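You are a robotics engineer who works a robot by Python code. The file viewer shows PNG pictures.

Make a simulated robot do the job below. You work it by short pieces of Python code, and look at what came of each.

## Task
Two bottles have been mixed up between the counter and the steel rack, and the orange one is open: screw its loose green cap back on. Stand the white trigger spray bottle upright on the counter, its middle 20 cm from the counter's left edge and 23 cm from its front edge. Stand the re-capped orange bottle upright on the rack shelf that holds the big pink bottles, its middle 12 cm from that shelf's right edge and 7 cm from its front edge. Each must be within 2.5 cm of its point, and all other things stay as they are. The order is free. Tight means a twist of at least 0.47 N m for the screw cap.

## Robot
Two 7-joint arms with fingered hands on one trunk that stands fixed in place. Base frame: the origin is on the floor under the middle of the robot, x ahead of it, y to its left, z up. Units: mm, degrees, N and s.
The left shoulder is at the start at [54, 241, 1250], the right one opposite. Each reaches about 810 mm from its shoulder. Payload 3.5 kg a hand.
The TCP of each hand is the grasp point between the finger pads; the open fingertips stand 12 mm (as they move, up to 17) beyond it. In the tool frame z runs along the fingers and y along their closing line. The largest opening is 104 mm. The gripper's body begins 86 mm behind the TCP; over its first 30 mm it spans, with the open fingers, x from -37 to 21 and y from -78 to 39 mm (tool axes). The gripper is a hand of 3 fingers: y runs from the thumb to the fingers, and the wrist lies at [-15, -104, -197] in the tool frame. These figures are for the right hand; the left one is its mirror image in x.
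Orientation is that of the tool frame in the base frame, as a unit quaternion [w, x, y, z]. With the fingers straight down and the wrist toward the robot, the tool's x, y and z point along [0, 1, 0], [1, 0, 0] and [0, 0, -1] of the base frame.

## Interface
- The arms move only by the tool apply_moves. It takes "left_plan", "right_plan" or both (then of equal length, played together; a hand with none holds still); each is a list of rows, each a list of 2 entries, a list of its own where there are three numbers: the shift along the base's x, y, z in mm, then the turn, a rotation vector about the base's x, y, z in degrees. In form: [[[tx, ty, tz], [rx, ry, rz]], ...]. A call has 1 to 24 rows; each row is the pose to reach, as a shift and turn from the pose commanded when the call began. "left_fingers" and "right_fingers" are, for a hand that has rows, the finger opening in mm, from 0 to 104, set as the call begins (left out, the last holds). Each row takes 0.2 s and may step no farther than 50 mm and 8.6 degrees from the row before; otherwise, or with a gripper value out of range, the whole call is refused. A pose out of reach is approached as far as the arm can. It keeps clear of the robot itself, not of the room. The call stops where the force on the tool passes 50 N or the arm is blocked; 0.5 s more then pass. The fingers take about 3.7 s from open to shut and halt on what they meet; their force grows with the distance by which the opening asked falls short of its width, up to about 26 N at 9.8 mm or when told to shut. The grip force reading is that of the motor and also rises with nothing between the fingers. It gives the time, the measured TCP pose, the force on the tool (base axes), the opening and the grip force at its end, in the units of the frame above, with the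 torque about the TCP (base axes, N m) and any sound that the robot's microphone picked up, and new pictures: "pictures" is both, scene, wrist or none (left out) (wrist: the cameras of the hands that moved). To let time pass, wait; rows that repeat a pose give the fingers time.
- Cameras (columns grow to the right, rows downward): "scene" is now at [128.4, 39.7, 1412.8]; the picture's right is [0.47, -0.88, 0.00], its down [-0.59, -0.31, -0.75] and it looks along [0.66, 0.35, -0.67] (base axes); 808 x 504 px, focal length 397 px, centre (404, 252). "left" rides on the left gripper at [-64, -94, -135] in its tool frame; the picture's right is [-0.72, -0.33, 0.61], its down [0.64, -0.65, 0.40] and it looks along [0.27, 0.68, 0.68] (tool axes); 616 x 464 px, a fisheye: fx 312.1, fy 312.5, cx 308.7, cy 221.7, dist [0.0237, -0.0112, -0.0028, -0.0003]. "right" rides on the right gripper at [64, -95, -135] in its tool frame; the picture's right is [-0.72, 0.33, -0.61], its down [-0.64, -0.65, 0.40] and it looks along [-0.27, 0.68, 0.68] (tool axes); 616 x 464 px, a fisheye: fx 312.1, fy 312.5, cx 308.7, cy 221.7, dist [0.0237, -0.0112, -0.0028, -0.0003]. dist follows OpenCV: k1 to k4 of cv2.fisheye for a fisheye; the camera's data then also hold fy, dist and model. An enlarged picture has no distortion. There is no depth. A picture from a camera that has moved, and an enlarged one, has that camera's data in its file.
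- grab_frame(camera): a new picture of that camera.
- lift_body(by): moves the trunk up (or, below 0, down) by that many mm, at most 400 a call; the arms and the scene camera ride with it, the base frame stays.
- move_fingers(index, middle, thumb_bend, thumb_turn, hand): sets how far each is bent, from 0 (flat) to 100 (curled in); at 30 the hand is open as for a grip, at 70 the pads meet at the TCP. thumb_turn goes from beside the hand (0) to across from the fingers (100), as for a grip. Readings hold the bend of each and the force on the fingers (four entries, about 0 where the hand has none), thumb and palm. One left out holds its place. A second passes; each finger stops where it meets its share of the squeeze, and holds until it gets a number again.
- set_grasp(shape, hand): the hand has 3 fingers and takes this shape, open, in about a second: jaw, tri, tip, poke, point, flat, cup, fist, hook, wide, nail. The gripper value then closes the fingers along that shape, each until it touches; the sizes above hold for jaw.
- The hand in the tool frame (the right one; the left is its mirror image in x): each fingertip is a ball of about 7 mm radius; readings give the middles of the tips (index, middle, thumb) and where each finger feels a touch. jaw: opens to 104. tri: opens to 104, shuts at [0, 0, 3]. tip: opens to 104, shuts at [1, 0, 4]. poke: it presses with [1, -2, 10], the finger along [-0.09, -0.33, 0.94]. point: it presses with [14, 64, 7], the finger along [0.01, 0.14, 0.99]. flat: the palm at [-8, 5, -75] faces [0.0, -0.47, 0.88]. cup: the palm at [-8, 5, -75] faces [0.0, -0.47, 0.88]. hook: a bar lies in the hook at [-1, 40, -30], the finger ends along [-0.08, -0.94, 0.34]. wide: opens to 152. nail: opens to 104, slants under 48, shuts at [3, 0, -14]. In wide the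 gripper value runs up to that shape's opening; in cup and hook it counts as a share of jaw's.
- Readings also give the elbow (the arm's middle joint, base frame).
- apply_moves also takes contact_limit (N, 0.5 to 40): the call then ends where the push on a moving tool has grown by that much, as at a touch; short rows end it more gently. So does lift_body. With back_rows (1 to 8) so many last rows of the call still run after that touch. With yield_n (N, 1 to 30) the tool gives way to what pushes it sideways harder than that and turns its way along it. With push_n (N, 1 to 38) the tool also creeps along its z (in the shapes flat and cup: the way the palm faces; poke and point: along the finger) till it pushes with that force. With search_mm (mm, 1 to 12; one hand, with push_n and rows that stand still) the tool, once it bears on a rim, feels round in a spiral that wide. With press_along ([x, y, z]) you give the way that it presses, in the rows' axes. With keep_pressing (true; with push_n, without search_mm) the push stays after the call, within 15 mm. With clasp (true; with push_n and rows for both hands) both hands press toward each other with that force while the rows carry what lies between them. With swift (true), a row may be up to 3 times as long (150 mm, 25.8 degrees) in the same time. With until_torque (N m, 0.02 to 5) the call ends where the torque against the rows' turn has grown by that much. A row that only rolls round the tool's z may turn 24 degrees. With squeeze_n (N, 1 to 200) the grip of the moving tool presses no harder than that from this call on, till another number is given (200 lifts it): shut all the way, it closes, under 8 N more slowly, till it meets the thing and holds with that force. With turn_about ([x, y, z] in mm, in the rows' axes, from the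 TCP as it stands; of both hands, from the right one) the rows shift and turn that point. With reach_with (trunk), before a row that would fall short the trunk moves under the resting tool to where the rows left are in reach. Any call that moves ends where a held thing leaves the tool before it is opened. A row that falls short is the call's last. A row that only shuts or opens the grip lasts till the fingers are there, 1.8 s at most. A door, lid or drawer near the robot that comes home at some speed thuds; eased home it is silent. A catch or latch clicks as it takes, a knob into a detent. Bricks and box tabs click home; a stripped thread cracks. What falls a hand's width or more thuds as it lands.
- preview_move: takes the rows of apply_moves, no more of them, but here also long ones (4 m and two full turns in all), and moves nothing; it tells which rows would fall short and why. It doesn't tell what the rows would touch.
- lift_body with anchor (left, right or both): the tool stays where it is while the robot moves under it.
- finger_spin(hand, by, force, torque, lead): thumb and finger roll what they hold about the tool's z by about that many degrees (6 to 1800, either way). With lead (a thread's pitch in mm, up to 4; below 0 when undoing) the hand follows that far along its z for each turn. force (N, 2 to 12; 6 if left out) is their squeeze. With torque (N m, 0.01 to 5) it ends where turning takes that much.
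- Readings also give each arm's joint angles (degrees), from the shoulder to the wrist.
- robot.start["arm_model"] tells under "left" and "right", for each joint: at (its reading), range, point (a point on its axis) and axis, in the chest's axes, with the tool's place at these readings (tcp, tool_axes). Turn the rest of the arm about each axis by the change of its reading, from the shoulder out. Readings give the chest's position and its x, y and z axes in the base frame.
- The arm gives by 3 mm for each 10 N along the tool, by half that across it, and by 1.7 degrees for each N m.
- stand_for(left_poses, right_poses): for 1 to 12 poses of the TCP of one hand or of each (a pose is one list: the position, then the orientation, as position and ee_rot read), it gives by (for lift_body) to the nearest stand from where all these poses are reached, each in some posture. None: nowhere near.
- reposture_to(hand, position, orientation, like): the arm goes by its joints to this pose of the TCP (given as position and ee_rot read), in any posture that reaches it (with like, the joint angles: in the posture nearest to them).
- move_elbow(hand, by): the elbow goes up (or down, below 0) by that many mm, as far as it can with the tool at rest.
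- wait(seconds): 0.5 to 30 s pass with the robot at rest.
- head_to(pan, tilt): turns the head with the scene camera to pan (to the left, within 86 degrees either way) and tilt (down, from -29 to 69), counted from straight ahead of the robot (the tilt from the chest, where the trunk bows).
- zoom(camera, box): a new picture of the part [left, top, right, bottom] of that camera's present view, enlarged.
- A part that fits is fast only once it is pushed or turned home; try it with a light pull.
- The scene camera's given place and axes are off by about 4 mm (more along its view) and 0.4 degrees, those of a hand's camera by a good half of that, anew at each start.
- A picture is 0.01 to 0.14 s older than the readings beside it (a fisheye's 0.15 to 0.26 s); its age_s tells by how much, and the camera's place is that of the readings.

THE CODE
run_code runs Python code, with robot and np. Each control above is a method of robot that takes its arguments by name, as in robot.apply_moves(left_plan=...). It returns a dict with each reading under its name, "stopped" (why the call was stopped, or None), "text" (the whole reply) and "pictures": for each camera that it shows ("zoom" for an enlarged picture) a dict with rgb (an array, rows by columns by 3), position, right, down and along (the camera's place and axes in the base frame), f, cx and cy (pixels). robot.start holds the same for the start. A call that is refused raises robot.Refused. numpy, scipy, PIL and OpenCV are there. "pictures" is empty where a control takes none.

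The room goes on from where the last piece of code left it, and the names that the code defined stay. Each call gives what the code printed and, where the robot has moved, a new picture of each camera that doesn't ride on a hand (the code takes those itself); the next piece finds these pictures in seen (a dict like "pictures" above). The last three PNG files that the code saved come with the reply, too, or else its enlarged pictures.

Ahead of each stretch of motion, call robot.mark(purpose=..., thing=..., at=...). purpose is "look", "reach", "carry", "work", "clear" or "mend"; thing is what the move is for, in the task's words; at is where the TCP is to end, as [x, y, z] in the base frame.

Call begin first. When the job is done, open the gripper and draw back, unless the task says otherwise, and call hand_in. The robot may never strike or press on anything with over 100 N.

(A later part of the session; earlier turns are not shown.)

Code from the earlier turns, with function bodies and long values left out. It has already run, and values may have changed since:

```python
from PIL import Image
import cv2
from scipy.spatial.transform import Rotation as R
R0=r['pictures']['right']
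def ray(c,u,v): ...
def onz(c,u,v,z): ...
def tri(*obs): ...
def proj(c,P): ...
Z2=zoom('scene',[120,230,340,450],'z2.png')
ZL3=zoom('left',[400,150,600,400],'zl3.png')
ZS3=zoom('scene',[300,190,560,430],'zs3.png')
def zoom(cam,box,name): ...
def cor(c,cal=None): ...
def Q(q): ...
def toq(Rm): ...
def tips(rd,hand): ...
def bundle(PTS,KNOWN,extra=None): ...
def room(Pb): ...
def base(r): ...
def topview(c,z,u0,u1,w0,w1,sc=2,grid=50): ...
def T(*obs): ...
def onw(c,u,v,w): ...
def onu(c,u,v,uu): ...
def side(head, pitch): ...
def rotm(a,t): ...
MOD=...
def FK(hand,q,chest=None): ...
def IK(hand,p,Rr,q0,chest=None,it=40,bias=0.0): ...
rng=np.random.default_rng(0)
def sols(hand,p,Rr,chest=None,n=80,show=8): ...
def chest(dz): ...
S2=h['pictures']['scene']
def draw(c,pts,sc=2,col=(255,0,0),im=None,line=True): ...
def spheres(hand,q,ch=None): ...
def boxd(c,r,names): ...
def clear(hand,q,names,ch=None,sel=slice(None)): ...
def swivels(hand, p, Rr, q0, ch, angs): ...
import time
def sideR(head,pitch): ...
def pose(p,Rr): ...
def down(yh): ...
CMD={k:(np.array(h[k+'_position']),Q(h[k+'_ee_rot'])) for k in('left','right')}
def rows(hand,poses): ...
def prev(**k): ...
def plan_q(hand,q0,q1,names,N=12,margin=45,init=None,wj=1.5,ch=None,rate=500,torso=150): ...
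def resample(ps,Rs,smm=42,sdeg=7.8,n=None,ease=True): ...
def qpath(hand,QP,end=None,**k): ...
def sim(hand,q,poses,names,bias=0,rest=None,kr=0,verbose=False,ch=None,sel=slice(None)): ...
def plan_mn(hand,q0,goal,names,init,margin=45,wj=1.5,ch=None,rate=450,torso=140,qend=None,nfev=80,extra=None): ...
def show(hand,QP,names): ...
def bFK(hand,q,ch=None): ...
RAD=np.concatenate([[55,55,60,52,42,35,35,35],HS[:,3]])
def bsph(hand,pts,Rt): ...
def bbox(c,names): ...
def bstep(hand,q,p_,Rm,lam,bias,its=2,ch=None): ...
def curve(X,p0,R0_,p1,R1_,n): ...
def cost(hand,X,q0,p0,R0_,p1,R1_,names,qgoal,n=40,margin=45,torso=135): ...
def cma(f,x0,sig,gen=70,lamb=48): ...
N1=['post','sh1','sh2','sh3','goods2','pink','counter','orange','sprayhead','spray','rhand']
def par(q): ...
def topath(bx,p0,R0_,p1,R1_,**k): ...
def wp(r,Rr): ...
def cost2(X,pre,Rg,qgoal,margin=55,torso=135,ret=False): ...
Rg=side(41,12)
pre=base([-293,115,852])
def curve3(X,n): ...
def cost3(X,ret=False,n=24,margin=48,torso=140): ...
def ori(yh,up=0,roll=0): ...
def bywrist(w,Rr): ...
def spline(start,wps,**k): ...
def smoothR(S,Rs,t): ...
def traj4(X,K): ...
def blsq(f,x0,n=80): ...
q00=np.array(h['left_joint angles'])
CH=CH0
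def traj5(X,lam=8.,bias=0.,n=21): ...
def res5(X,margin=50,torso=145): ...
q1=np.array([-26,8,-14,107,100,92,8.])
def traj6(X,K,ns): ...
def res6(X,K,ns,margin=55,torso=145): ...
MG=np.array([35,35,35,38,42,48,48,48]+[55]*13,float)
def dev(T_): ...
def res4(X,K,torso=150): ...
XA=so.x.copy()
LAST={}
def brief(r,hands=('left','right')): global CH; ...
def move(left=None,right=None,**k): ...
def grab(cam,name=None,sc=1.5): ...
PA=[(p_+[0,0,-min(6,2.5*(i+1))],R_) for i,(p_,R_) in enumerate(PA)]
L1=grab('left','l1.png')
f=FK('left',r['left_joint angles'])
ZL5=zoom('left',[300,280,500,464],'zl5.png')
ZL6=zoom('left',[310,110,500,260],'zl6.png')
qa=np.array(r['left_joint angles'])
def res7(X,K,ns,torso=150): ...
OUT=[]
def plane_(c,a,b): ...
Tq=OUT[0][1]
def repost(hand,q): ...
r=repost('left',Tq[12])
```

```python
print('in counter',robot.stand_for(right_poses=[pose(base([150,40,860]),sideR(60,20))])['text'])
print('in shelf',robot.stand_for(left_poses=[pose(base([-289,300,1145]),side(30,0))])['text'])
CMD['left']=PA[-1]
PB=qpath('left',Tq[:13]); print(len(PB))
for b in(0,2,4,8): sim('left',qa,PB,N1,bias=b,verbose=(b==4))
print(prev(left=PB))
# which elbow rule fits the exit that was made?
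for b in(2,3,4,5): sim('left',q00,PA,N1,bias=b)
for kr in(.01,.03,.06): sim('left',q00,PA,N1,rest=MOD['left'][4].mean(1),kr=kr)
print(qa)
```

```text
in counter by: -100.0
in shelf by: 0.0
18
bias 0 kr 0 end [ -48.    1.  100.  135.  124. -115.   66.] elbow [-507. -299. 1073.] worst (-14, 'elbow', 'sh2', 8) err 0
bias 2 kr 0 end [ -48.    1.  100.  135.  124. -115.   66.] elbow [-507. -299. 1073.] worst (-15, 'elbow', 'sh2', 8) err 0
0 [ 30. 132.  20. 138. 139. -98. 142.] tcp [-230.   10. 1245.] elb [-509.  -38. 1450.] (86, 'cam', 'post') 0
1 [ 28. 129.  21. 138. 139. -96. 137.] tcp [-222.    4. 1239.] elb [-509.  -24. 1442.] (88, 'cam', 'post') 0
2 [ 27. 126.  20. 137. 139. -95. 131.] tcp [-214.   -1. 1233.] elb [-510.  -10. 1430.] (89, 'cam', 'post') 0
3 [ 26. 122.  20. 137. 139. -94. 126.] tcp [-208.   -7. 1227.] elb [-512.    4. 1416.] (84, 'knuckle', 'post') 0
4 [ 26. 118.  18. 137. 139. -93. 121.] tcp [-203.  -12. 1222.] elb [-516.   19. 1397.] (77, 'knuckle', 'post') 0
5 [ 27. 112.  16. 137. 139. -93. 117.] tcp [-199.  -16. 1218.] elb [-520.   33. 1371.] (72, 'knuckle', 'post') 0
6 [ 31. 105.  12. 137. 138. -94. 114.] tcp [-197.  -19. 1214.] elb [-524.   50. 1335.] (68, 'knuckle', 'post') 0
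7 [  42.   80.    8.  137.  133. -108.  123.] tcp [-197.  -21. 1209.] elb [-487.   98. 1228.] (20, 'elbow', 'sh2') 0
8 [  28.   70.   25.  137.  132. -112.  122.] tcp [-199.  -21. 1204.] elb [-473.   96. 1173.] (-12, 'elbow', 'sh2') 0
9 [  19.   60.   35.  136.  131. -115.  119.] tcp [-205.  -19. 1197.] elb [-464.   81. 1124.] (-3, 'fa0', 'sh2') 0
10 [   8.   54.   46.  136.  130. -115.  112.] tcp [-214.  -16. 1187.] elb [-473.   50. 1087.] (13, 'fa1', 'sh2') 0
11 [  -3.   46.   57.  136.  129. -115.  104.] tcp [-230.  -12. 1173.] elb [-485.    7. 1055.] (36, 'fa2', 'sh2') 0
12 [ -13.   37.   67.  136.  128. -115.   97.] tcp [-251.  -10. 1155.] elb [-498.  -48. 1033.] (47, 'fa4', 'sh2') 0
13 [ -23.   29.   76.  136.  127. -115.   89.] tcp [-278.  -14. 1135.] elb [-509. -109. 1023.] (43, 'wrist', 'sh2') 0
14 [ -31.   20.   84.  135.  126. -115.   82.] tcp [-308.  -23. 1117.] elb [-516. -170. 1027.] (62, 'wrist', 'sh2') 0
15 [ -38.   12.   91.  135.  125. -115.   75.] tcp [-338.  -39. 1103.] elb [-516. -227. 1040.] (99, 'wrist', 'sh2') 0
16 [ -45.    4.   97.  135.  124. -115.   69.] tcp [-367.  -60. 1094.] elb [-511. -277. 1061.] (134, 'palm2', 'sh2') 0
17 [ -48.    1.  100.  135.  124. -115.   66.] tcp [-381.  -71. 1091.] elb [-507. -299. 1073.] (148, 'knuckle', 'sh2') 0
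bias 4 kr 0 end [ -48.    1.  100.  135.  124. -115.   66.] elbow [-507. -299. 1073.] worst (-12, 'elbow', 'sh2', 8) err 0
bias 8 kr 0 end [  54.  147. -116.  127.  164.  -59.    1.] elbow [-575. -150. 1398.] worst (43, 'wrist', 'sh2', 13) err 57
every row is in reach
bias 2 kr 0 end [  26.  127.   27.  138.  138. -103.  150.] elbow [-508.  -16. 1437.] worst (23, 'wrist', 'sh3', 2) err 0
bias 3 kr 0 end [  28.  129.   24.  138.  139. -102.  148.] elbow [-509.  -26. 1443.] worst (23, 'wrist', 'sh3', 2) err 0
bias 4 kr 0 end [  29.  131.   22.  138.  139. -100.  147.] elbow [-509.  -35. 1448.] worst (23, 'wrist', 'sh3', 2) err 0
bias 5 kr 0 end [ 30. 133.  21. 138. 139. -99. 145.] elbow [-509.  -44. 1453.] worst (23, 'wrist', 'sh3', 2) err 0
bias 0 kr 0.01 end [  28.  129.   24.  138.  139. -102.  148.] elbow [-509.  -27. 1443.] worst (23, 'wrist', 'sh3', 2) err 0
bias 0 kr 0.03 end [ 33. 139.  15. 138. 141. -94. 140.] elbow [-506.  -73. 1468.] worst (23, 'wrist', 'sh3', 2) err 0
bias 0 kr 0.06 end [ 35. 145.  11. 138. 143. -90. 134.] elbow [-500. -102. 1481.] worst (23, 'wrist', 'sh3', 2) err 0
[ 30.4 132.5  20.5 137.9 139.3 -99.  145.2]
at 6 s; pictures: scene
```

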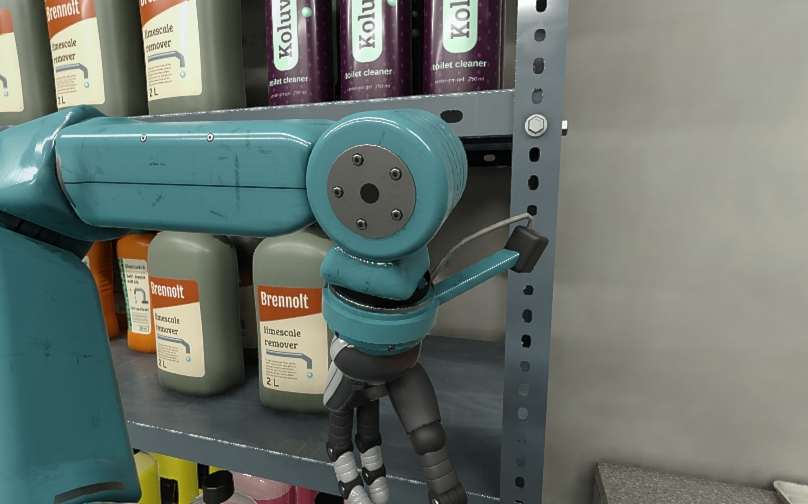

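```python
MG=np.array([70]*21,float); LM=np.array([16,30,14,12,14,14,20.])
def res7(X,K,ns,torso=160):
    hand='left'; rg=MOD[hand][4]; Tq=traj6(X,K,ns); B,n,_=Tq.shape
    pts,ax,Rt=bFK(hand,Tq.reshape(-1,7)); c=bsph(hand,pts,Rt); D=bbox(c,N1).reshape(B,n,-1); c=c.reshape(B,n,-1,3); tcp=pts[:,7].reshape(B,n,3); Rt=Rt.reshape(B,n,9)
    k=np.arange(n)[None,:,None]; m=np.minimum(np.minimum(MG,D[:,:1]+k*k*1.0),np.maximum(D[:,-1:],35)+(n-1-k)*5); I=np.concatenate([[0],np.cumsum(ns)])
    r=[6*np.maximum(m-D,0),np.maximum(torso+RAD[2:]-np.hypot(c[:,:,2:,0]-10,c[:,:,2:,1]),0),15*np.maximum(np.abs(Tq-rg.mean(1))-(np.diff(rg)[:,0]/2-LM),0)[:,I[1:]]*2,
       .5*(Tq[:,-1]-q1),1.5*np.diff(tcp,axis=1),.5*np.diff(pts[:,5].reshape(B,n,3),axis=1),150*np.diff(Rt,axis=1),1.5*np.diff(Tq,axis=1),100*(Rt[:,-5]-Rt[:,-1]),20*np.maximum(48-Tq[:,-5,5],0),
       3*np.maximum(tcp[:,-5,2]-20-tcp[:,:-4,2].min(1),0),.1*(Tq[:,:,6]-20)]+[4*np.maximum(dev(tcp[:,I[j]:I[j+1]+1])-130,0) for j in range(K)]
    return np.concatenate([x.reshape(B,-1) for x in r],1)
OUT=[]
for K,ns,x0 in[(3,[8,8,8],3*np.concatenate([[-40,80,100,132,130,-100,90],[-50,10,70,128,120,-75,50],[-50,8,-14,109,89,65,21]])),(3,[8,8,8],3*np.concatenate([[-30,90,120,132,130,-100,120],[-50,10,80,118,140,-100,80],[-50,8,-14,100,89,65,21]]))]:
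    so=blsq(lambda X:res7(X,K,ns),x0,200); Tq=traj6(so.x[None],K,ns)[0]; OUT.append((so,Tq)); print(K,so.cost); show('left',Tq,N1)
```

```text
3 167452.06481190107
[ 30. 132.  20. 138. 139. -99. 145.] tcp [-235.   12. 1248.] elb [-510.  -42. 1451.] wr [-231.  -27. 1468.] (85, 'cam', 'post')
[ 20. 124.  31. 137. 141. -99. 140.] tcp [-213.  -11. 1239.] elb [-499.    8. 1428.] wr [-222.  -18. 1462.] (98, 'elbow', 'sh3')
[  10.  115.   42.  137.  142. -100.  135.] tcp [-201.  -32. 1236.] elb [-493.   46. 1392.] wr [-225.   -4. 1456.] (88, 'fa1', 'sh3')
[  -0.  106.   52.  137.  144. -100.  129.] tcp [-197.  -47. 1238.] elb [-494.   72. 1349.] wr [-238.   15. 1449.] (89, 'wrist', 'post')
[ -10.   97.   63.  136.  146. -101.  124.] tcp [-201.  -54. 1244.] elb [-501.   81. 1303.] wr [-260.   38. 1439.] (81, 'wrist', 'sh3')
[ -20.   88.   74.  136.  147. -101.  119.] tcp [-211.  -55. 1249.] elb [-516.   75. 1258.] wr [-291.   60. 1424.] (58, 'elbow', 'sh2')
[ -31.   79.   84.  135.  149. -102.  114.] tcp [-227.  -51. 1253.] elb [-536.   52. 1221.] wr [-329.   75. 1407.] (48, 'elbow', 'sh2')
[ -41.   70.   95.  135.  150. -102.  108.] tcp [-248.  -46. 1255.] elb [-560.   16. 1196.] wr [-371.   81. 1392.] (71, 'elbow', 'sh2')
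[ -51.   61.  105.  134.  152. -103.  103.] tcp [-271.  -42. 1255.] elb [-583.  -30. 1186.] wr [-413.   73. 1384.] (99, 'wrist', 'sh3')
[ -52.   53.  102.  133.  149. -103.   99.] tcp [-282.  -26. 1240.] elb [-590.  -62. 1168.] wr [-441.   81. 1357.] (86, 'knuckle', 'sh2')
[ -52.   46.   98.  132.  146. -102.   95.] tcp [-296.  -13. 1222.] elb [-593.  -96. 1152.] wr [-468.   83. 1327.] (70, 'knuckle', 'sh2')
[ -53.   39.   95.  130.  143. -102.   91.] tcp [-310.   -4. 1200.] elb [-592. -131. 1137.] wr [-495.   80. 1294.] (63, 'palm2', 'sh2')
[ -54.   32.   91.  129.  140. -102.   87.] tcp [-326.   -1. 1176.] elb [-587. -166. 1125.] wr [-521.   70. 1261.] (63, 'palm2', 'sh2')
[ -54.   25.   88.  128.  137. -102.   83.] tcp [-340.   -2. 1150.] elb [-578. -202. 1116.] wr [-543.   53. 1226.] (64, 'wrist', 'sh2')
[ -55.   17.   84.  126.  134. -102.   79.] tcp [-353.  -10. 1122.] elb [-565. -237. 1109.] wr [-563.   31. 1190.] (70, 'wrist', 'sh2')
[ -56.   10.   81.  125.  130. -102.   75.] tcp [-364.  -22. 1094.] elb [-547. -271. 1104.] wr [-577.    3. 1155.] (72, 'cam', 'sh2')
[ -56.    3.   78.  123.  127. -102.   71.] tcp [-370.  -40. 1066.] elb [-526. -303. 1102.] wr [-587.  -30. 1122.] (94, 'cam', 'sh2')
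[-56.   3.  68. 122. 120. -84.  69.] tcp [-357.   16. 1020.] elb [-524. -302. 1098.] wr [-568.  -26. 1080.] (77, 'cam', 'sh2')
[-56.   3.  59. 121. 113. -65.  66.] tcp [-351.   59.  971.] elb [-522. -301. 1094.] wr [-546.  -27. 1040.] (77, 'fing2', 'sprayhead')
[-56.   3.  49. 120. 106. -46.  64.] tcp [-351.   88.  923.] elb [-519. -301. 1090.] wr [-519.  -35. 1003.] (58, 'fing2', 'spray')
[-56.   4.  40. 118.  99. -27.  61.] tcp [-352.  104.  883.] elb [-516. -302. 1087.] wr [-490.  -49.  969.] (52, 'fing2', 'spray')
[-56.   4.  31. 117.  92.  -9.  59.] tcp [-352.  108.  856.] elb [-513. -303. 1084.] wr [-459.  -69.  939.] (50, 'fing2', 'pink')
[-56.   4.  21. 116.  85.  10.  56.] tcp [-349.  101.  844.] elb [-510. -305. 1082.] wr [-428.  -95.  915.] (55, 'fing2', 'sh1')
[-56.   4.  12. 115.  78.  29.  54.] tcp [-341.   85.  848.] elb [-507. -307. 1080.] wr [-396. -126.  897.] (70, 'fing2', 'pink')
[-56.   4.   3. 113.  71.  47.  52.] tcp [-330.   58.  867.] elb [-504. -310. 1079.] wr [-366. -162.  886.] (86, 'fing2', 'spray')
[-50.  -5.   5. 115.  76.  46.  38.] tcp [-320.   73.  863.] elb [-460. -328. 1055.] wr [-325. -150.  887.] (78, 'fing2', 'spray')
[-43. -12.   7. 114.  79.  48.  25.] tcp [-311.   87.  860.] elb [-412. -334. 1032.] wr [-283. -134.  886.] (69, 'fing2', 'spray')
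[-35. -18.   9. 112.  79.  53.  15.] tcp [-302.  101.  856.] elb [-367. -328. 1011.] wr [-242. -113.  883.] (60, 'fing2', 'spray')
[-26. -22.  11. 107.  78.  60.   9.] tcp [-293.  115.  852.] elb [-324. -311.  994.] wr [-202.  -88.  878.] (50, 'th3', 'post')
3 160856.86276024286
[ 30. 132.  20. 138. 139. -99. 145.] tcp [-235.   12. 1248.] elb [-510.  -42. 1451.] wr [-231.  -27. 1468.] (85, 'cam', 'post')
[ 20. 125.  34. 137. 141. -99. 146.] tcp [-207.   -8. 1248.] elb [-498.    3. 1433.] wr [-222.  -30. 1470.] (100, 'elbow', 'sh3')
[  10.  117.   47.  137.  142. -100.  147.] tcp [-190.  -27. 1253.] elb [-491.   39. 1405.] wr [-227.  -27. 1473.] (87, 'fa0', 'sh3')
[   0.  109.   61.  136.  143. -100.  148.] tcp [-182.  -41. 1263.] elb [-490.   65. 1369.] wr [-245.  -17. 1476.] (88, 'fa1', 'sh3')
[ -10.  101.   74.  135.  145. -100.  149.] tcp [-183.  -46. 1276.] elb [-496.   78. 1329.] wr [-272.   -2. 1477.] (87, 'elbow', 'goods2')
[ -20.   93.   88.  135.  146. -101.  149.] tcp [-192.  -45. 1290.] elb [-509.   78. 1290.] wr [-307.   14. 1473.] (84, 'elbow', 'sh2')
[ -30.   86.  101.  134.  148. -101.  150.] tcp [-208.  -37. 1302.] elb [-527.   64. 1255.] wr [-347.   24. 1466.] (63, 'elbow', 'sh2')
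[ -40.   78.  114.  134.  149. -102.  151.] tcp [-229.  -28. 1311.] elb [-549.   38. 1230.] wr [-389.   23. 1459.] (65, 'elbow', 'sh2')
[ -50.   70.  128.  133.  150. -102.  152.] tcp [-254.  -22. 1318.] elb [-573.    1. 1217.] wr [-427.    9. 1456.] (82, 'cam', 'sh3')
[ -51.   61.  122.  131.  150. -102.  143.] tcp [-271.   -2. 1307.] elb [-585.  -32. 1194.] wr [-453.   33. 1432.] (76, 'cam', 'sh3')
[ -52.   53.  116.  129.  149. -101.  135.] tcp [-291.   14. 1292.] elb [-593.  -68. 1172.] wr [-483.   51. 1401.] (89, 'cam', 'sh3')
[ -53.   45.  110.  126.  148. -101.  126.] tcp [-313.   27. 1271.] elb [-596. -107. 1154.] wr [-515.   61. 1363.] (82, 'knuckle', 'sh2')
[ -53.   36.  105.  124.  147. -101.  118.] tcp [-337.   33. 1247.] elb [-593. -147. 1137.] wr [-547.   61. 1319.] (66, 'knuckle', 'sh2')
[ -54.   28.   99.  122.  146. -101.  109.] tcp [-359.   34. 1218.] elb [-584. -187. 1124.] wr [-576.   51. 1271.] (65, 'knuckle', 'sh2')
[ -55.   20.   93.  120.  145. -100.  101.] tcp [-380.   27. 1187.] elb [-570. -228. 1114.] wr [-601.   29. 1220.] (76, 'cam', 'sh2')
[ -56.   11.   87.  118.  144. -100.   92.] tcp [-397.   13. 1154.] elb [-551. -267. 1107.] wr [-619.   -3. 1168.] (61, 'cam', 'sh2')
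[ -56.    3.   81.  115.  143. -100.   84.] tcp [-408.   -8. 1120.] elb [-526. -304. 1103.] wr [-629.  -44. 1117.] (88, 'cam', 'sh2')
[-56.   3.  71. 116. 136. -81.  77.] tcp [-393.   48. 1065.] elb [-524. -303. 1098.] wr [-601.  -35. 1072.] (73, 'cam', 'sh2')
[-56.   3.  60. 116. 128. -62.  71.] tcp [-380.   86. 1003.] elb [-521. -302. 1094.] wr [-567.  -34. 1030.] (71, 'fing2', 'sprayhead')
[-56.   3.  50. 117. 120. -43.  65.] tcp [-370.  107.  944.] elb [-518. -303. 1090.] wr [-530.  -41.  993.] (54, 'fing2', 'spray')
[-56.   3.  39. 117. 112. -24.  58.] tcp [-360.  113.  895.] elb [-514. -304. 1087.] wr [-491.  -55.  961.] (50, 'fing2', 'spray')
[-56.   3.  28. 118. 104.  -5.  52.] tcp [-349.  108.  861.] elb [-511. -306. 1084.] wr [-450.  -77.  935.] (53, 'fing2', 'pink')
[-56.   3.  18. 118.  97.  14.  46.] tcp [-337.   94.  845.] elb [-507. -308. 1082.] wr [-409. -105.  917.] (56, 'fing2', 'sh1')
[-56.   3.   7. 119.  89.  33.  40.] tcp [-324.   73.  848.] elb [-504. -312. 1081.] wr [-369. -138.  907.] (71, 'fing2', 'spray')
[-56.   4.  -3. 119.  81.  52.  33.] tcp [-312.   44.  868.] elb [-500. -315. 1081.] wr [-332. -175.  906.] (94, 'fing2', 'spray')
[-50.  -2.  -2. 118.  84.  54.  24.] tcp [-307.   62.  864.] elb [-466. -322. 1055.] wr [-299. -158.  901.] (84, 'fing2', 'spray')
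[-43.  -7.   0. 116.  86.  58.  17.] tcp [-302.   80.  860.] elb [-430. -321. 1030.] wr [-266. -138.  895.] (73, 'fing2', 'spray')
[-36. -11.   2. 112.  86.  63.  11.] tcp [-298.   97.  856.] elb [-393. -311. 1007.] wr [-233. -115.  887.] (62, 'fing2', 'spray')
[-28. -14.   5. 107.  84.  68.   7.] tcp [-293.  115.  852.] elb [-357. -294.  987.] wr [-202.  -88.  878.] (50, 'th3', 'post')
at 6 s; pictures: none, as the robot has not moved
```

```python
Tq=OUT[0][1]
try:
    r=repost('left',Tq[8]); print(Tq[8])
except robot.Refused as e: print('refused',e)
```

```text
t 8.4 stopped None chest [33.7, -0.6, 1251.4] [0.0933, -0.0001, 0.9956]
left room [-271.8  -42.1 1254.5] err [-0.2  0.8 -0.9] [-0.  -0.2 -0.1] F [0.5, 0.8, 0.4] T [0.02, -0.01, 0.05] gap 79.2 0.0 [0.0, 0.1, 0.0, 0.1, 0.0, 0.0]
   q [81.6, 134.9, -52.6, 134.6, 160.2, -88.5, 71.8] elbow [-602. -119. 1314.]
[ -50.941   60.547  105.321  134.379  151.867 -102.55   103.168]
at 8 s; pictures: scene
```

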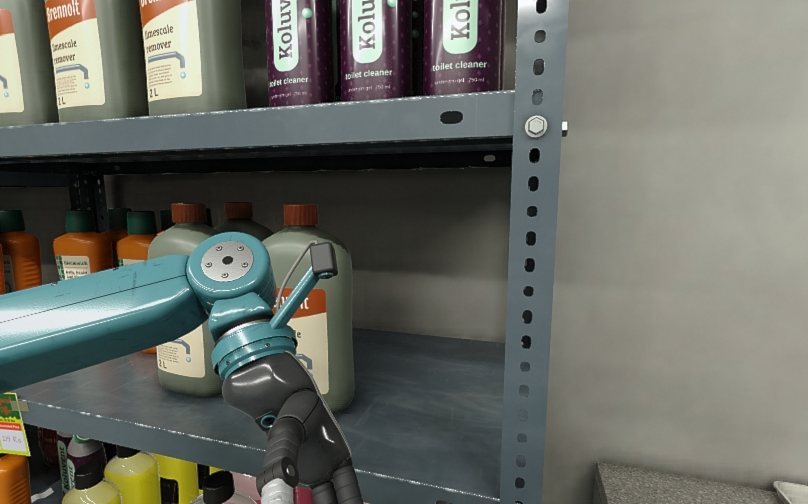

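```python
qb=np.array(r['left_joint angles'])
print([clear('left',q,N1)[0] for q in np.linspace(qa,qb,9)])
print(np.abs(seen['scene']['rgb'][:200].astype(float)-S2['rgb'][:200]).mean())
rg=MOD['left'][4]
for nm,qq in(('goal1',np.array([-59,0,94,135,125,-106,59.])),('goal2',Tq[8])):
    f=FK('left',qq); cnt={}
    for i in range(300):
        q,e,pts=IK('left',f[0][7],R.from_matrix(f[2]),rng.uniform(rg[:,0],rg[:,1]),None,60)
        if e<.5: cnt.setdefault((q[1]>90,q[5]>0),[]).append(q)
    for k,v in cnt.items(): print(nm,k,len(v),np.min(v,0).round(),np.max(v,0).round())
sim('left',qa,resample([PA[-1][0],CMD['left'][0]],R.concatenate([PA[-1][1],CMD['left'][1]])),N1,bias=4.5)
print(IK('left',*CMD['left'],qa)[0])
```

```text
[85, 79, 75, 76, 80, 76, 77, 85, 99]
5.103931518151815
goal1 (np.False_, np.True_) 68 [ -66.   -0.   65.  135.  -56.   73. -125.] [170.  54. 102. 135.  56. 115. 110.]
goal1 (np.True_, np.False_) 32 [ -66.  126. -121.  135. -159. -102.  -97.] [  18.  147.  -90.  135. -126.  -60.  -45.]
goal1 (np.False_, np.False_) 57 [ -66.   -0.   65.  135. -140. -115. -106.] [170.  54. 102. 135. 126. -73.  66.]
goal1 (np.True_, np.True_) 33 [ -66.  126. -121.  135.   21.   60.   83.] [ 18. 147. -90. 135.  54. 102. 135.]
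goal2 (np.False_, np.True_) 52 [-66.  -8.  74. 134. -29.  96. -85.] [170.  62. 114. 134.  29. 115. 148.]
goal2 (np.True_, np.False_) 40 [  72.  118. -101.  134.  151. -113.   63.] [170. 140. -50. 134. 164. -86. 122.]
goal2 (np.True_, np.True_) 31 [  62.  118. -101.  134.  -29.   83. -128.] [170. 147. -50. 134. -11. 113. -58.]
goal2 (np.False_, np.False_) 45 [ -66.   -8.   74.  134. -155. -115.  -69.] [170.  62. 114. 134. 153. -96. 127.]
bias 4.5 kr 0 end [100. 127. -59. 134. 156. -94.  86.] elbow [-606.  -82. 1252.] worst (86, 'wrist', 'sh3', 7) err 0
[103.739 125.371 -60.862 134.474 154.779 -95.587  88.891]
at 8 s; pictures: none, as the robot has not moved
```

```python
CH1=(np.array(r['chest position']),np.array(r['chest axes'])); p0,R0_=CMD['left']
def bstep(hand,q,p_,Rm,lam,bias,its=2,ch=None,kr=0.):
    rg=MOD[hand][4]
    for k in range(its):
        pts,ax,Rt=bFK(hand,q,ch)
        e=np.concatenate([p_-pts[:,7],200*R.from_matrix(Rm@Rt.transpose(0,2,1)).as_rotvec()],1)
        J=np.concatenate([np.cross(ax,pts[:,7:8]-pts[:,:7]),200*ax],2).transpose(0,2,1)
        Jp=J.transpose(0,2,1)@np.linalg.inv(J@J.transpose(0,2,1)+lam[:,None,None]**2*np.eye(6)); dq=np.degrees((Jp@e[:,:,None])[:,:,0])
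        if k==0:
            g=-bias[:,None]*((q-rg.mean(1))/(np.diff(rg)[:,0]/2))**3-np.reshape(kr,(-1,1))*(q-rg.mean(1)); dq+=g-(Jp@J@g[:,:,None])[:,:,0]
        q=q+dq*np.minimum(1,15/np.maximum(1e-9,np.abs(dq).max(1)))[:,None]
    return q,np.linalg.norm(e,axis=1)
VAR=np.array([[10,4.5,0],[10,0,.017],[20,1,0]])
def traj8(X,hand,qs,pa,Ra,pb,Rb,n=40):
    C=curve(X,pa,Ra,pb,Rb,n); B=len(X); V=len(VAR); Cv=np.repeat(C,V,0); v=np.tile(VAR,(B,1)); q=np.tile(qs,(B*V,1)); traj=[q]
    for i in range(1,n+1):
        q,e=bstep(hand,q,pa+Cv[:,i,:3],(R.from_rotvec(Cv[:,i,3:]/3,degrees=True)*Ra).as_matrix(),v[:,0],v[:,1],kr=v[:,2]); traj.append(q)
    return C,np.stack(traj,1)
def res8(X,hand,qs,pa,Ra,pb,Rb,names,qgoal,margin=50,torso=150):
    rg=MOD[hand][4]; C,Tq=traj8(X,hand,qs,pa,Ra,pb,Rb); B,n,_=Tq.shape
    pts,ax,Rt=bFK(hand,Tq.reshape(-1,7)); c=bsph(hand,pts,Rt); D=bbox(c,names).reshape(B,n,-1); c=c.reshape(B,n,-1,3)
    k=np.arange(n)[None,:,None]; m=np.minimum(np.minimum(margin,D[:,:1]+k*k*1.0),40+(n-1-k)*5)
    r=[3*np.maximum(m-D,0),np.maximum(torso+RAD[2:]-np.hypot(c[:,:,2:,0]-10,c[:,:,2:,1]),0),6*np.maximum(np.abs(Tq-rg.mean(1))-(np.diff(rg)[:,0]/2-np.array([6,12,6,5,4,4,6])),0),.7*(Tq[:,-1]-qgoal),1.5*np.diff(Tq,axis=1)]
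    return np.concatenate([x.reshape(len(X),-1) for x in r+[2*np.diff(C,axis=1),10*np.diff(C,2,axis=1)]],1)
dz=130; q=qb
for d in np.linspace(0,dz,14): q,e,pts=IK('left',p0,R0_,q,(CH1[0]+[0,0,d],CH1[1]),bias=4.5)
CH=(CH1[0]+[0,0,dz],CH1[1]); qs_=q; print(q,e,clear('left',q,N1))
def parq(q):
    f=FK('left',q); return np.concatenate([f[0][7]-p0,3*(R.from_matrix(f[2])*R0_.inv()).as_rotvec(degrees=True)])
q1=np.array([-15,3,-10,75,97,85,29.]); OUT=[]; t0=time.time()
for mids in([[40,70,-20,135,130,-80,60],[0,35,-15,125,105,-45,40],[-25,15,-12,100,97,15,30]],[[10,45,-15,130,115,-65,50],[-25,20,-12,110,100,-15,35],[-30,10,-12,90,97,45,30]]):
    f=lambda X:res8(X,'left',qs_,p0,R0_,pre,Rg,N1,q1)
    so=blsq(f,np.concatenate([parq(np.array(m,float)) for m in mids]),40); OUT.append(so); print(so.cost,time.time()-t0)
    C,Tq=traj8(so.x[None],'left',qs_,p0,R0_,pre,Rg); show('left',Tq[0][::2],N1); print(Tq[:,-1].round(),[min(clear('left',q,N1) for q in T_) for T_ in Tq])
CH=CH1
```

```text
[ 87.933 135.921 -86.125 142.097 137.34  -75.985  60.567] 0.00014978337772658608 (99, 'wrist', 'sh3')
52298.26636388901 3.074305534362793
[ 88. 136. -86. 142. 137. -76.  61.] tcp [-271.  -42. 1255.] elb [-611. -124. 1407.] wr [-413.   73. 1384.] (99, 'wrist', 'sh3')
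[ 85. 132. -97. 143. 130. -67.  61.] tcp [-258.  -48. 1211.] elb [-609. -104. 1408.] wr [-400.   69. 1337.] (97, 'knuckle', 'sh2')
[  83.  126. -107.  142.  124.  -57.   61.] tcp [-244.  -54. 1167.] elb [-603.  -73. 1405.] wr [-388.   65. 1291.] (97, 'flange', 'sh2')
[  80.  118. -116.  140.  120.  -47.   62.] tcp [-232.  -58. 1125.] elb [-592.  -36. 1398.] wr [-376.   61. 1248.] (73, 'wrist', 'sh2')
[  79.  110. -123.  136.  118.  -37.   62.] tcp [-221.  -61. 1085.] elb [-574.    1. 1387.] wr [-366.   56. 1208.] (52, 'wrist', 'sh2')
[  77.  101. -129.  132.  120.  -27.   60.] tcp [-211.  -63. 1049.] elb [-552.   35. 1374.] wr [-358.   51. 1173.] (46, 'wrist', 'sh2')
[  75.   93. -133.  128.  126.  -18.   56.] tcp [-202.  -62. 1016.] elb [-527.   62. 1360.] wr [-351.   46. 1143.] (51, 'wrist', 'sh2')
[  69.   87. -133.  124.  136.  -10.   47.] tcp [-196.  -58.  986.] elb [-506.   81. 1346.] wr [-347.   40. 1119.] (52, 'fa3', 'sh2')
[  53.   83. -120.  122.  147.   -3.   37.] tcp [-192.  -53.  961.] elb [-497.   86. 1329.] wr [-346.   31. 1100.] (52, 'fa3', 'sh2')
[  32.   81. -100.  120.  144.    3.   38.] tcp [-191.  -45.  938.] elb [-499.   79. 1312.] wr [-348.   19. 1084.] (53, 'fa2', 'sh2')
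[ 21.  79. -92. 118. 136.  12.  45.] tcp [-193.  -36.  919.] elb [-501.   73. 1297.] wr [-353.    3. 1070.] (53, 'fa1', 'sh2')
[ 16.  77. -91. 118. 132.  24.  48.] tcp [-198.  -24.  902.] elb [-501.   67. 1283.] wr [-359.  -19. 1058.] (57, 'fa1', 'sh2')
[ 12.  73. -91. 116. 130.  37.  49.] tcp [-206.  -10.  889.] elb [-500.   59. 1265.] wr [-363.  -44. 1044.] (61, 'fa0', 'sh2')
[  8.  69. -89. 114. 129.  51.  49.] tcp [-215.    4.  878.] elb [-498.   47. 1243.] wr [-363.  -71. 1028.] (65, 'fa0', 'sh2')
[  4.  63. -87. 111. 130.  64.  48.] tcp [-226.   20.  870.] elb [-494.   30. 1218.] wr [-356.  -96. 1009.] (66, 'elbow', 'sh2')
[  1.  57. -84. 107. 131.  76.  47.] tcp [-237.   35.  863.] elb [-488.   10. 1192.] wr [-342. -117.  989.] (76, 'elbow', 'sh2')
[ -2.  51. -79. 102. 133.  86.  46.] tcp [-248.   51.  859.] elb [-478.  -12. 1167.] wr [-320. -130.  969.] (72, 'fing2', 'spray')
[ -3.  44. -73.  96. 135.  94.  45.] tcp [-259.   67.  856.] elb [-465.  -34. 1145.] wr [-293. -134.  948.] (62, 'fing2', 'spray')
[ -4.  37. -67.  88. 136. 100.  44.] tcp [-271.   83.  854.] elb [-446.  -56. 1125.] wr [-262. -128.  926.] (54, 'fing2', 'spray')
[ -3.  30. -60.  79. 136. 104.  44.] tcp [-282.   99.  853.] elb [-419.  -75. 1106.] wr [-231. -113.  903.] (51, 'fing2', 'spray')
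[  0.  22. -53.  67. 135. 107.  45.] tcp [-293.  115.  852.] elb [-383.  -89. 1091.] wr [-202.  -88.  878.] (50, 'th3', 'post')
[[  0.  22. -53.  67. 135. 107.  45.]
 [ -1.  22. -51.  67. 133. 106.  44.]
 [ 10.  27. -73.  67. 154. 114.  54.]] [(46, 'wrist', 'sh2'), (46, 'wrist', 'sh2'), (46, 'wrist', 'sh2')]
229148.8342298077 6.326171398162842
[ 88. 136. -86. 142. 137. -76.  61.] tcp [-271.  -42. 1255.] elb [-611. -124. 1407.] wr [-413.   73. 1384.] (99, 'wrist', 'sh3')
[ 86. 125. -92. 145. 133. -62.  68.] tcp [-216.  -47. 1236.] elb [-602.  -67. 1403.] wr [-365.   73. 1352.] (95, 'cam', 'post')
[ 83. 112. -97. 146. 129. -48.  75.] tcp [-163.  -50. 1215.] elb [-578.   -6. 1395.] wr [-319.   72. 1320.] (63, 'cam', 'post')
[  80.  100. -101.  143.  124.  -35.   81.] tcp [-117.  -52. 1193.] elb [-543.   46. 1381.] wr [-281.   68. 1286.] (49, 'cam', 'post')
[  76.   90. -104.  140.  122.  -23.   84.] tcp [ -80.  -52. 1169.] elb [-509.   81. 1364.] wr [-253.   63. 1251.] (48, 'cam', 'post')
[  70.   83. -105.  136.  123.  -13.   82.] tcp [ -55.  -50. 1141.] elb [-482.   99. 1345.] wr [-239.   55. 1215.] (47, 'cam', 'post')
[ 54.  79. -97. 132. 132.  -4.  70.] tcp [ -45.  -44. 1109.] elb [-472.  101. 1321.] wr [-239.   44. 1177.] (49, 'cam', 'post')
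[ 19.  75. -67. 128. 135.  -1.  61.] tcp [ -48.  -36. 1072.] elb [-487.   78. 1281.] wr [-253.   28. 1136.] (48, 'fa1', 'sh2')
[-10.  66. -42. 123. 129.   0.  58.] tcp [ -63.  -26. 1030.] elb [-512.   29. 1240.] wr [-274.    8. 1094.] (64, 'cam', 'post')
[-28.  52. -25. 116. 121.  -2.  54.] tcp [-86. -17. 982.] elb [-533.  -47. 1201.] wr [-299.  -19. 1049.] (62, 'fing2', 'counter')
[-37.  29.  -9. 107. 114. -11.  42.] tcp [-116.   -8.  930.] elb [-523. -160. 1164.] wr [-324.  -52. 1000.] (95, 'knuckle', 'post')
[-37.   4.   7.  93. 116. -24.  19.] tcp [-151.   -0.  872.] elb [-456. -257. 1138.] wr [-342.  -90.  944.] (93, 'fing2', 'post')
[-28. -12.  27.  74. 124. -36.  -9.] tcp [-188.    7.  814.] elb [-376. -283. 1116.] wr [-352. -127.  885.] (83, 'fing2', 'post')
[-14. -14.  47.  47. 134. -50. -37.] tcp [-223.   14.  762.] elb [-327. -242. 1092.] wr [-352. -158.  826.] (77, 'fing2', 'sh1')
[ -4.  -9.  60.  23. 142. -60. -56.] tcp [-251.   23.  740.] elb [-318. -190. 1080.] wr [-341. -173.  801.] (71, 'fing2', 'sh1')
[ -2. -11.  66.  23. 146. -60. -62.] tcp [-267.   32.  740.] elb [-309. -190. 1080.] wr [-329. -175.  801.] (65, 'fing2', 'sh1')
[ -0. -12.  72.  23. 150. -61. -68.] tcp [-282.   41.  743.] elb [-298. -188. 1079.] wr [-314. -172.  800.] (59, 'fing2', 'sh1')
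[  3. -13.  78.  23. 154. -62. -77.] tcp [-295.   55.  749.] elb [-285. -181. 1079.] wr [-293. -163.  800.] (52, 'fing2', 'sh1')
[  9. -14.  87.  23. 158. -67. -89.] tcp [-303.   77.  767.] elb [-265. -165. 1080.] wr [-260. -140.  802.] (38, 'fing2', 'sh1')
[ 15. -26.  93.  46. 158. -57. -93.] tcp [-298.   96.  802.] elb [-205. -191. 1099.] wr [-231. -116.  830.] (52, 'fing2', 'sh1')
[ 24. -35. 100.  67. 158. -49. -99.] tcp [-293.  115.  852.] elb [-147. -199. 1129.] wr [-202.  -87.  878.] (50, 'th3', 'post')
[[  24.  -35.  100.   67.  158.  -49.  -99.]
 [  22.  -36.   96.   67.  161.  -48. -101.]
 [ -10.   10.  -25.   66.  109.   93.   36.]] [(38, 'fing2', 'sh1'), (38, 'fing2', 'sh1'), (37, 'fing2', 'sh1')]
at 8 s; pictures: none, as the robot has not moved
```

```python
r=robot.lift_body(by=125,anchor='both'); brief(r); print(r['trunk travel left (down, up)'])
qs_=np.array(r['left_joint angles']); p0,R0_=CMD['left']
f_=FK('left',qs_); print(room(f_[0]).round())
f=lambda X:res8(X,'left',qs_,p0,R0_,pre,Rg,N1,q1)
so=blsq(f,OUT[0].x,60); print(so.cost)
C,Tq=traj8(so.x[None],'left',qs_,p0,R0_,pre,Rg); print(Tq[:,-1].round(),[min(clear('left',q,N1) for q in T_) for T_ in Tq])
PB=topath(so.x,p0,R0_,pre,Rg); print(len(PB))
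for b in(0,2,4.5,9): sim('left',qs_,PB,N1,bias=b,verbose=(b==4.5))
print(prev(left=PB+[(base([-287,219,836]),Rg)]))
```

```text
t 10.9 stopped None chest [12.9, -0.3, 1373.6] [0.0326, 0.0, 0.9995]
left room [-271.3  -41.6 1254.1] err [ 0.5  0.8 -1.3] [ 0.1 -0.1 -0.1] F [1.0, -0.6, -0.4] T [0.0, 0.0, 0.0] gap 79.2 0.0 [0.1, 0.0, 0.0, 0.0, 0.1, 0.1]
   q [77.0, 131.2, -80.4, 140.4, 140.3, -71.1, 60.3] elbow [-621. -110. 1425.]
right room [  87.   -41.7 1283.6] err [ 0.9 -2.1 -1.1] [0. 0. 0.] F [0.4, 0.1, 0.0] T [0.02, 0.01, 0.0] gap 103.7 0.1 [0.0, 0.0, 0.0, 0.1, 0.0, 0.1]
   q [107.7, 9.1, -84.4, 107.1, -109.4, 97.9, -84.4] elbow [ 234. -306. 1457.]
[-471.0, 284.0]
[[-278. -210. 1373.]
 [-325. -163. 1373.]
 [-414. -155. 1388.]
 [-619. -110. 1423.]
 [-564.  -35. 1412.]
 [-412.   73. 1384.]
 [-380.   50. 1345.]
 [-270.  -42. 1255.]]
46164.152323548806
[[ -1.  22. -52.  67. 135. 107.  42.]
 [ -2.  22. -50.  67. 133. 106.  41.]
 [ 10.  28. -76.  67. 158. 114.  53.]] [(47, 'wrist', 'sh2'), (47, 'wrist', 'sh2'), (47, 'wrist', 'sh2')]
25
bias 0 kr 0 end [ -7.  17. -38.  67. 122. 101.  37.] elbow [-392. -128. 1079.] worst (47, 'wrist', 'sh2', 5) err 0
bias 2 kr 0 end [ -7.  17. -39.  67. 123. 101.  37.] elbow [-392. -128. 1079.] worst (47, 'wrist', 'sh2', 5) err 0
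0 [ 76. 130. -85. 141. 138. -67.  60.] tcp [-264.  -44. 1236.] elb [-619. -104. 1422.] (99, 'knuckle', 'sh2') 0
1 [ 74. 126. -93. 142. 132. -59.  60.] tcp [-251.  -47. 1198.] elb [-614.  -82. 1418.] (93, 'palm2', 'sh2') 0
2 [  72.  120. -101.  141.  127.  -50.   60.] tcp [-238.  -49. 1160.] elb [-606.  -55. 1411.] (92, 'flange', 'sh2') 0
3 [  70.  113. -108.  138.  124.  -40.   60.] tcp [-226.  -50. 1122.] elb [-594.  -24. 1401.] (72, 'wrist', 'sh2') 0
4 [  67.  106. -114.  135.  122.  -31.   59.] tcp [-214.  -50. 1084.] elb [-577.    6. 1386.] (53, 'wrist', 'sh2') 0
5 [  65.   98. -118.  131.  123.  -22.   57.] tcp [-203.  -49. 1045.] elb [-556.   34. 1369.] (47, 'wrist', 'sh2') 0
6 [  62.   91. -122.  126.  129.  -12.   52.] tcp [-193.  -44. 1006.] elb [-533.   57. 1350.] (53, 'wrist', 'sh2') 0
7 [  42.   85. -107.  122.  150.   -2.   31.] tcp [-187.  -35.  967.] elb [-517.   68. 1326.] (56, 'fa3', 'sh2') 0
8 [  9.  81. -76. 119. 146.   6.  32.] tcp [-186.  -24.  935.] elb [-522.   56. 1299.] (60, 'fa1', 'sh2') 0
9 [  0.  78. -70. 117. 137.  15.  38.] tcp [-190.  -15.  915.] elb [-525.   46. 1281.] (64, 'fa1', 'sh2') 0
10 [ -3.  75. -70. 116. 132.  25.  41.] tcp [-195.   -5.  901.] elb [-526.   38. 1267.] (73, 'fa1', 'sh2') 0
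11 [ -6.  72. -70. 115. 130.  34.  42.] tcp [-201.    3.  891.] elb [-526.   29. 1252.] (78, 'fa0', 'sh2') 0
12 [ -8.  68. -70. 114. 128.  43.  42.] tcp [-208.   12.  882.] elb [-526.   19. 1237.] (81, 'fing2', 'post') 0
13 [-10.  65. -70. 112. 127.  52.  42.] tcp [-215.   20.  876.] elb [-525.    6. 1220.] (78, 'fing2', 'post') 0
14 [-11.  61. -69. 109. 127.  60.  41.] tcp [-222.   29.  870.] elb [-523.   -7. 1204.] (80, 'fing2', 'post') 0
15 [-13.  56. -67. 107. 126.  67.  41.] tcp [-230.   37.  866.] elb [-519.  -22. 1187.] (80, 'fing2', 'spray') 0
16 [-14.  52. -65. 104. 126.  73.  40.] tcp [-237.   46.  862.] elb [-513.  -38. 1171.] (73, 'fing2', 'spray') 0
17 [-15.  47. -62. 101. 126.  79.  39.] tcp [-245.   55.  859.] elb [-506.  -54. 1155.] (67, 'fing2', 'spray') 0
18 [-15.  43. -59.  97. 126.  84.  38.] tcp [-252.   64.  857.] elb [-497.  -70. 1141.] (61, 'fing2', 'spray') 0
19 [-15.  38. -56.  93. 126.  88.  37.] tcp [-260.   73.  855.] elb [-485.  -86. 1127.] (57, 'fing2', 'spray') 0
20 [-15.  33. -52.  89. 126.  92.  36.] tcp [-267.   82.  854.] elb [-470. -100. 1114.] (53, 'fing2', 'spray') 0
21 [-13.  28. -48.  84. 125.  95.  35.] tcp [-275.   92.  853.] elb [-452. -113. 1102.] (50, 'fing2', 'spray') 0
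22 [-12.  24. -44.  78. 123.  97.  35.] tcp [-282.  101.  853.] elb [-431. -124. 1092.] (50, 'fing2', 'spray') 0
23 [ -9.  19. -39.  71. 122.  99.  36.] tcp [-289.  110.  852.] elb [-406. -131. 1083.] (50, 'fing2', 'spray') 0
24 [ -8.  16. -36.  67. 120. 100.  36.] tcp [-293.  115.  852.] elb [-392. -135. 1079.] (50, 'th3', 'post') 0
bias 4.5 kr 0 end [ -8.  16. -36.  67. 120. 100.  36.] elbow [-392. -135. 1079.] worst (47, 'wrist', 'sh2', 5) err 0
bias 9 kr 0 end [-10.  12. -28.  67. 113.  95.  34.] elbow [-388. -155. 1076.] worst (47, 'wrist', 'sh2', 5) err 0
Traceback (most recent call last):
  File "code39", line 10, in <module>
    print(prev(left=PB+[(base([-287,219,836]),Rg)]))
          ~~~~^^^^^^^^^^^^^^^^^^^^^^^^^^^^^^^^^^^^^
  File "code15", line 9, in prev
    t=robot.preview_move(**{hd+'_plan':rows(hd,ps) for hd,ps in k.items()})['text']; return '\n'.join(x for x in t.split('\n') if 'fingertips' not in x)
      ~~~~~~~~~~~~~~~~~~^^^^^^^^^^^^^^^^^^^^^^^^^^^^^^^^^^^^^^^^^^^^^^^^^^^
Refused: the rows must be a list of 1 to 24 entries
at 11 s; pictures: scene
```

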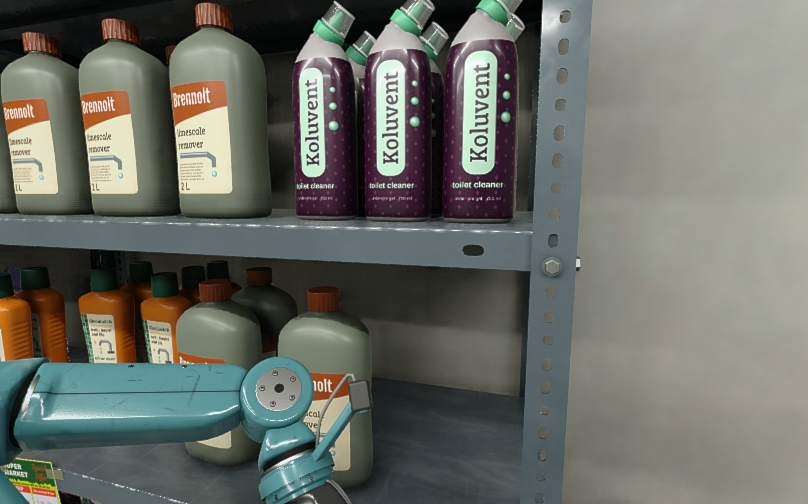

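```python
PB=topath(so.x,p0,R0_,pre,Rg,sdeg=8.2,smm=44); print(len(PB))
print(prev(left=PB[:24]))
qs=sim('left',qs_,PB,N1,bias=4.5)
def worst_swivel(hand,q,names):
    c,r_,pts,Rt=spheres(hand,q); a=pts[5]-pts[1]; a/=np.linalg.norm(a); out=[]
    for an in(-60,-40,-20,0,20,40,60):
        out.append(int(boxd(pts[1]+R.from_rotvec(a*an,degrees=True).apply(c[:8]-pts[1]),r_[:8],names).min()))
    return out
for i,q in enumerate(qs): print(i,worst_swivel('left',q,N1))
robot.mark(purpose="look",thing="white trigger spray bottle",at=[float(x) for x in p0.round()])
h=robot.head_to(pan=45,tilt=52); S3=h['pictures']['scene']; S3['cam']='scene'
```

```text
23
every row is in reach
bias 4.5 kr 0 end [ -7.  17. -37.  67. 121. 100.  37.] elbow [-392. -131. 1079.] worst (49, 'wrist', 'sh2', 4) err 0
0 [133, 144, 145, 133, 118, 97, 79]
1 [130, 140, 147, 143, 113, 77, 51]
2 [109, 115, 123, 130, 93, 48, 18]
3 [95, 96, 97, 99, 62, 11, -17]
4 [88, 82, 78, 74, 51, 5, -9]
5 [88, 78, 68, 59, 53, 34, 33]
6 [94, 82, 71, 55, 44, 30, 36]
7 [112, 99, 87, 60, 42, 32, 30]
8 [136, 122, 101, 62, 40, 30, 25]
9 [160, 146, 115, 70, 39, 22, 16]
10 [183, 169, 127, 76, 42, 25, 18]
11 [206, 192, 139, 83, 43, 20, 12]
12 [228, 215, 149, 87, 44, 20, 11]
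13 [249, 234, 162, 96, 46, 17, 8]
14 [267, 249, 176, 109, 55, 22, 11]
15 [278, 264, 193, 125, 69, 32, 19]
16 [283, 272, 209, 142, 85, 46, 28]
17 [284, 273, 225, 159, 101, 60, 38]
18 [282, 272, 239, 175, 118, 74, 49]
19 [271, 265, 250, 190, 133, 88, 60]
20 [254, 249, 241, 203, 148, 103, 71]
21 [229, 229, 222, 212, 162, 117, 85]
22 [214, 219, 212, 204, 170, 127, 94]
at 12 s; pictures: scene
```

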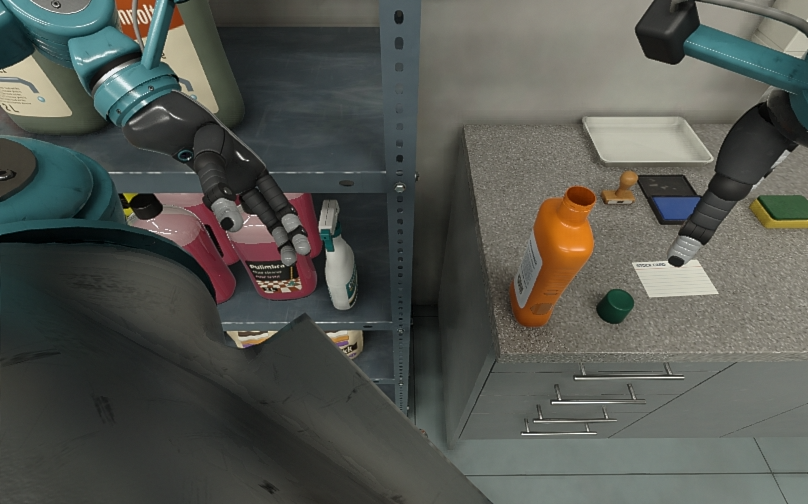

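```python
ZS6=robot.zoom(camera='scene',box=[470,160,750,380])['pictures']['zoom']; ZS6['cam']='scene'
ZS7=robot.zoom(camera='scene',box=[260,160,460,360])['pictures']['zoom']; ZS7['cam']='scene'
robot.mark(purpose="reach",thing="white trigger spray bottle",at=[float(x) for x in base([-287,219,836]).round()])
r=move(left=PB)
L2=grab('left','l2.png',2)
Image.fromarray(ZS6['rgb']).save('zs6.png');Image.fromarray(ZS7['rgb']).save('zs7.png')
```

```text
t 17.9 stopped None chest [11.5, 0.7, 1377.2] [0.0314, -0.0001, 0.9995]
  >> left joints allow a turn about the tool's z of: [60.0, -250.0]
left room [-292.6  114.5  852.7] err [-0.  -0.6  0.7] [ 0.3  0.1 -0.1] F [-0.1, 0.2, -0.2] T [0.02, 0.05, 0.01] gap 79.2 0.1 [0.0, 0.0, 0.1, 0.0, 0.0, 0.0]
   q [-7.9, 14.4, -33.9, 65.4, 118.0, 98.2, 36.0] elbow [-386. -141. 1083.]
at 18 s; pictures: scene, l2.png, zs6.png, zs7.png
```

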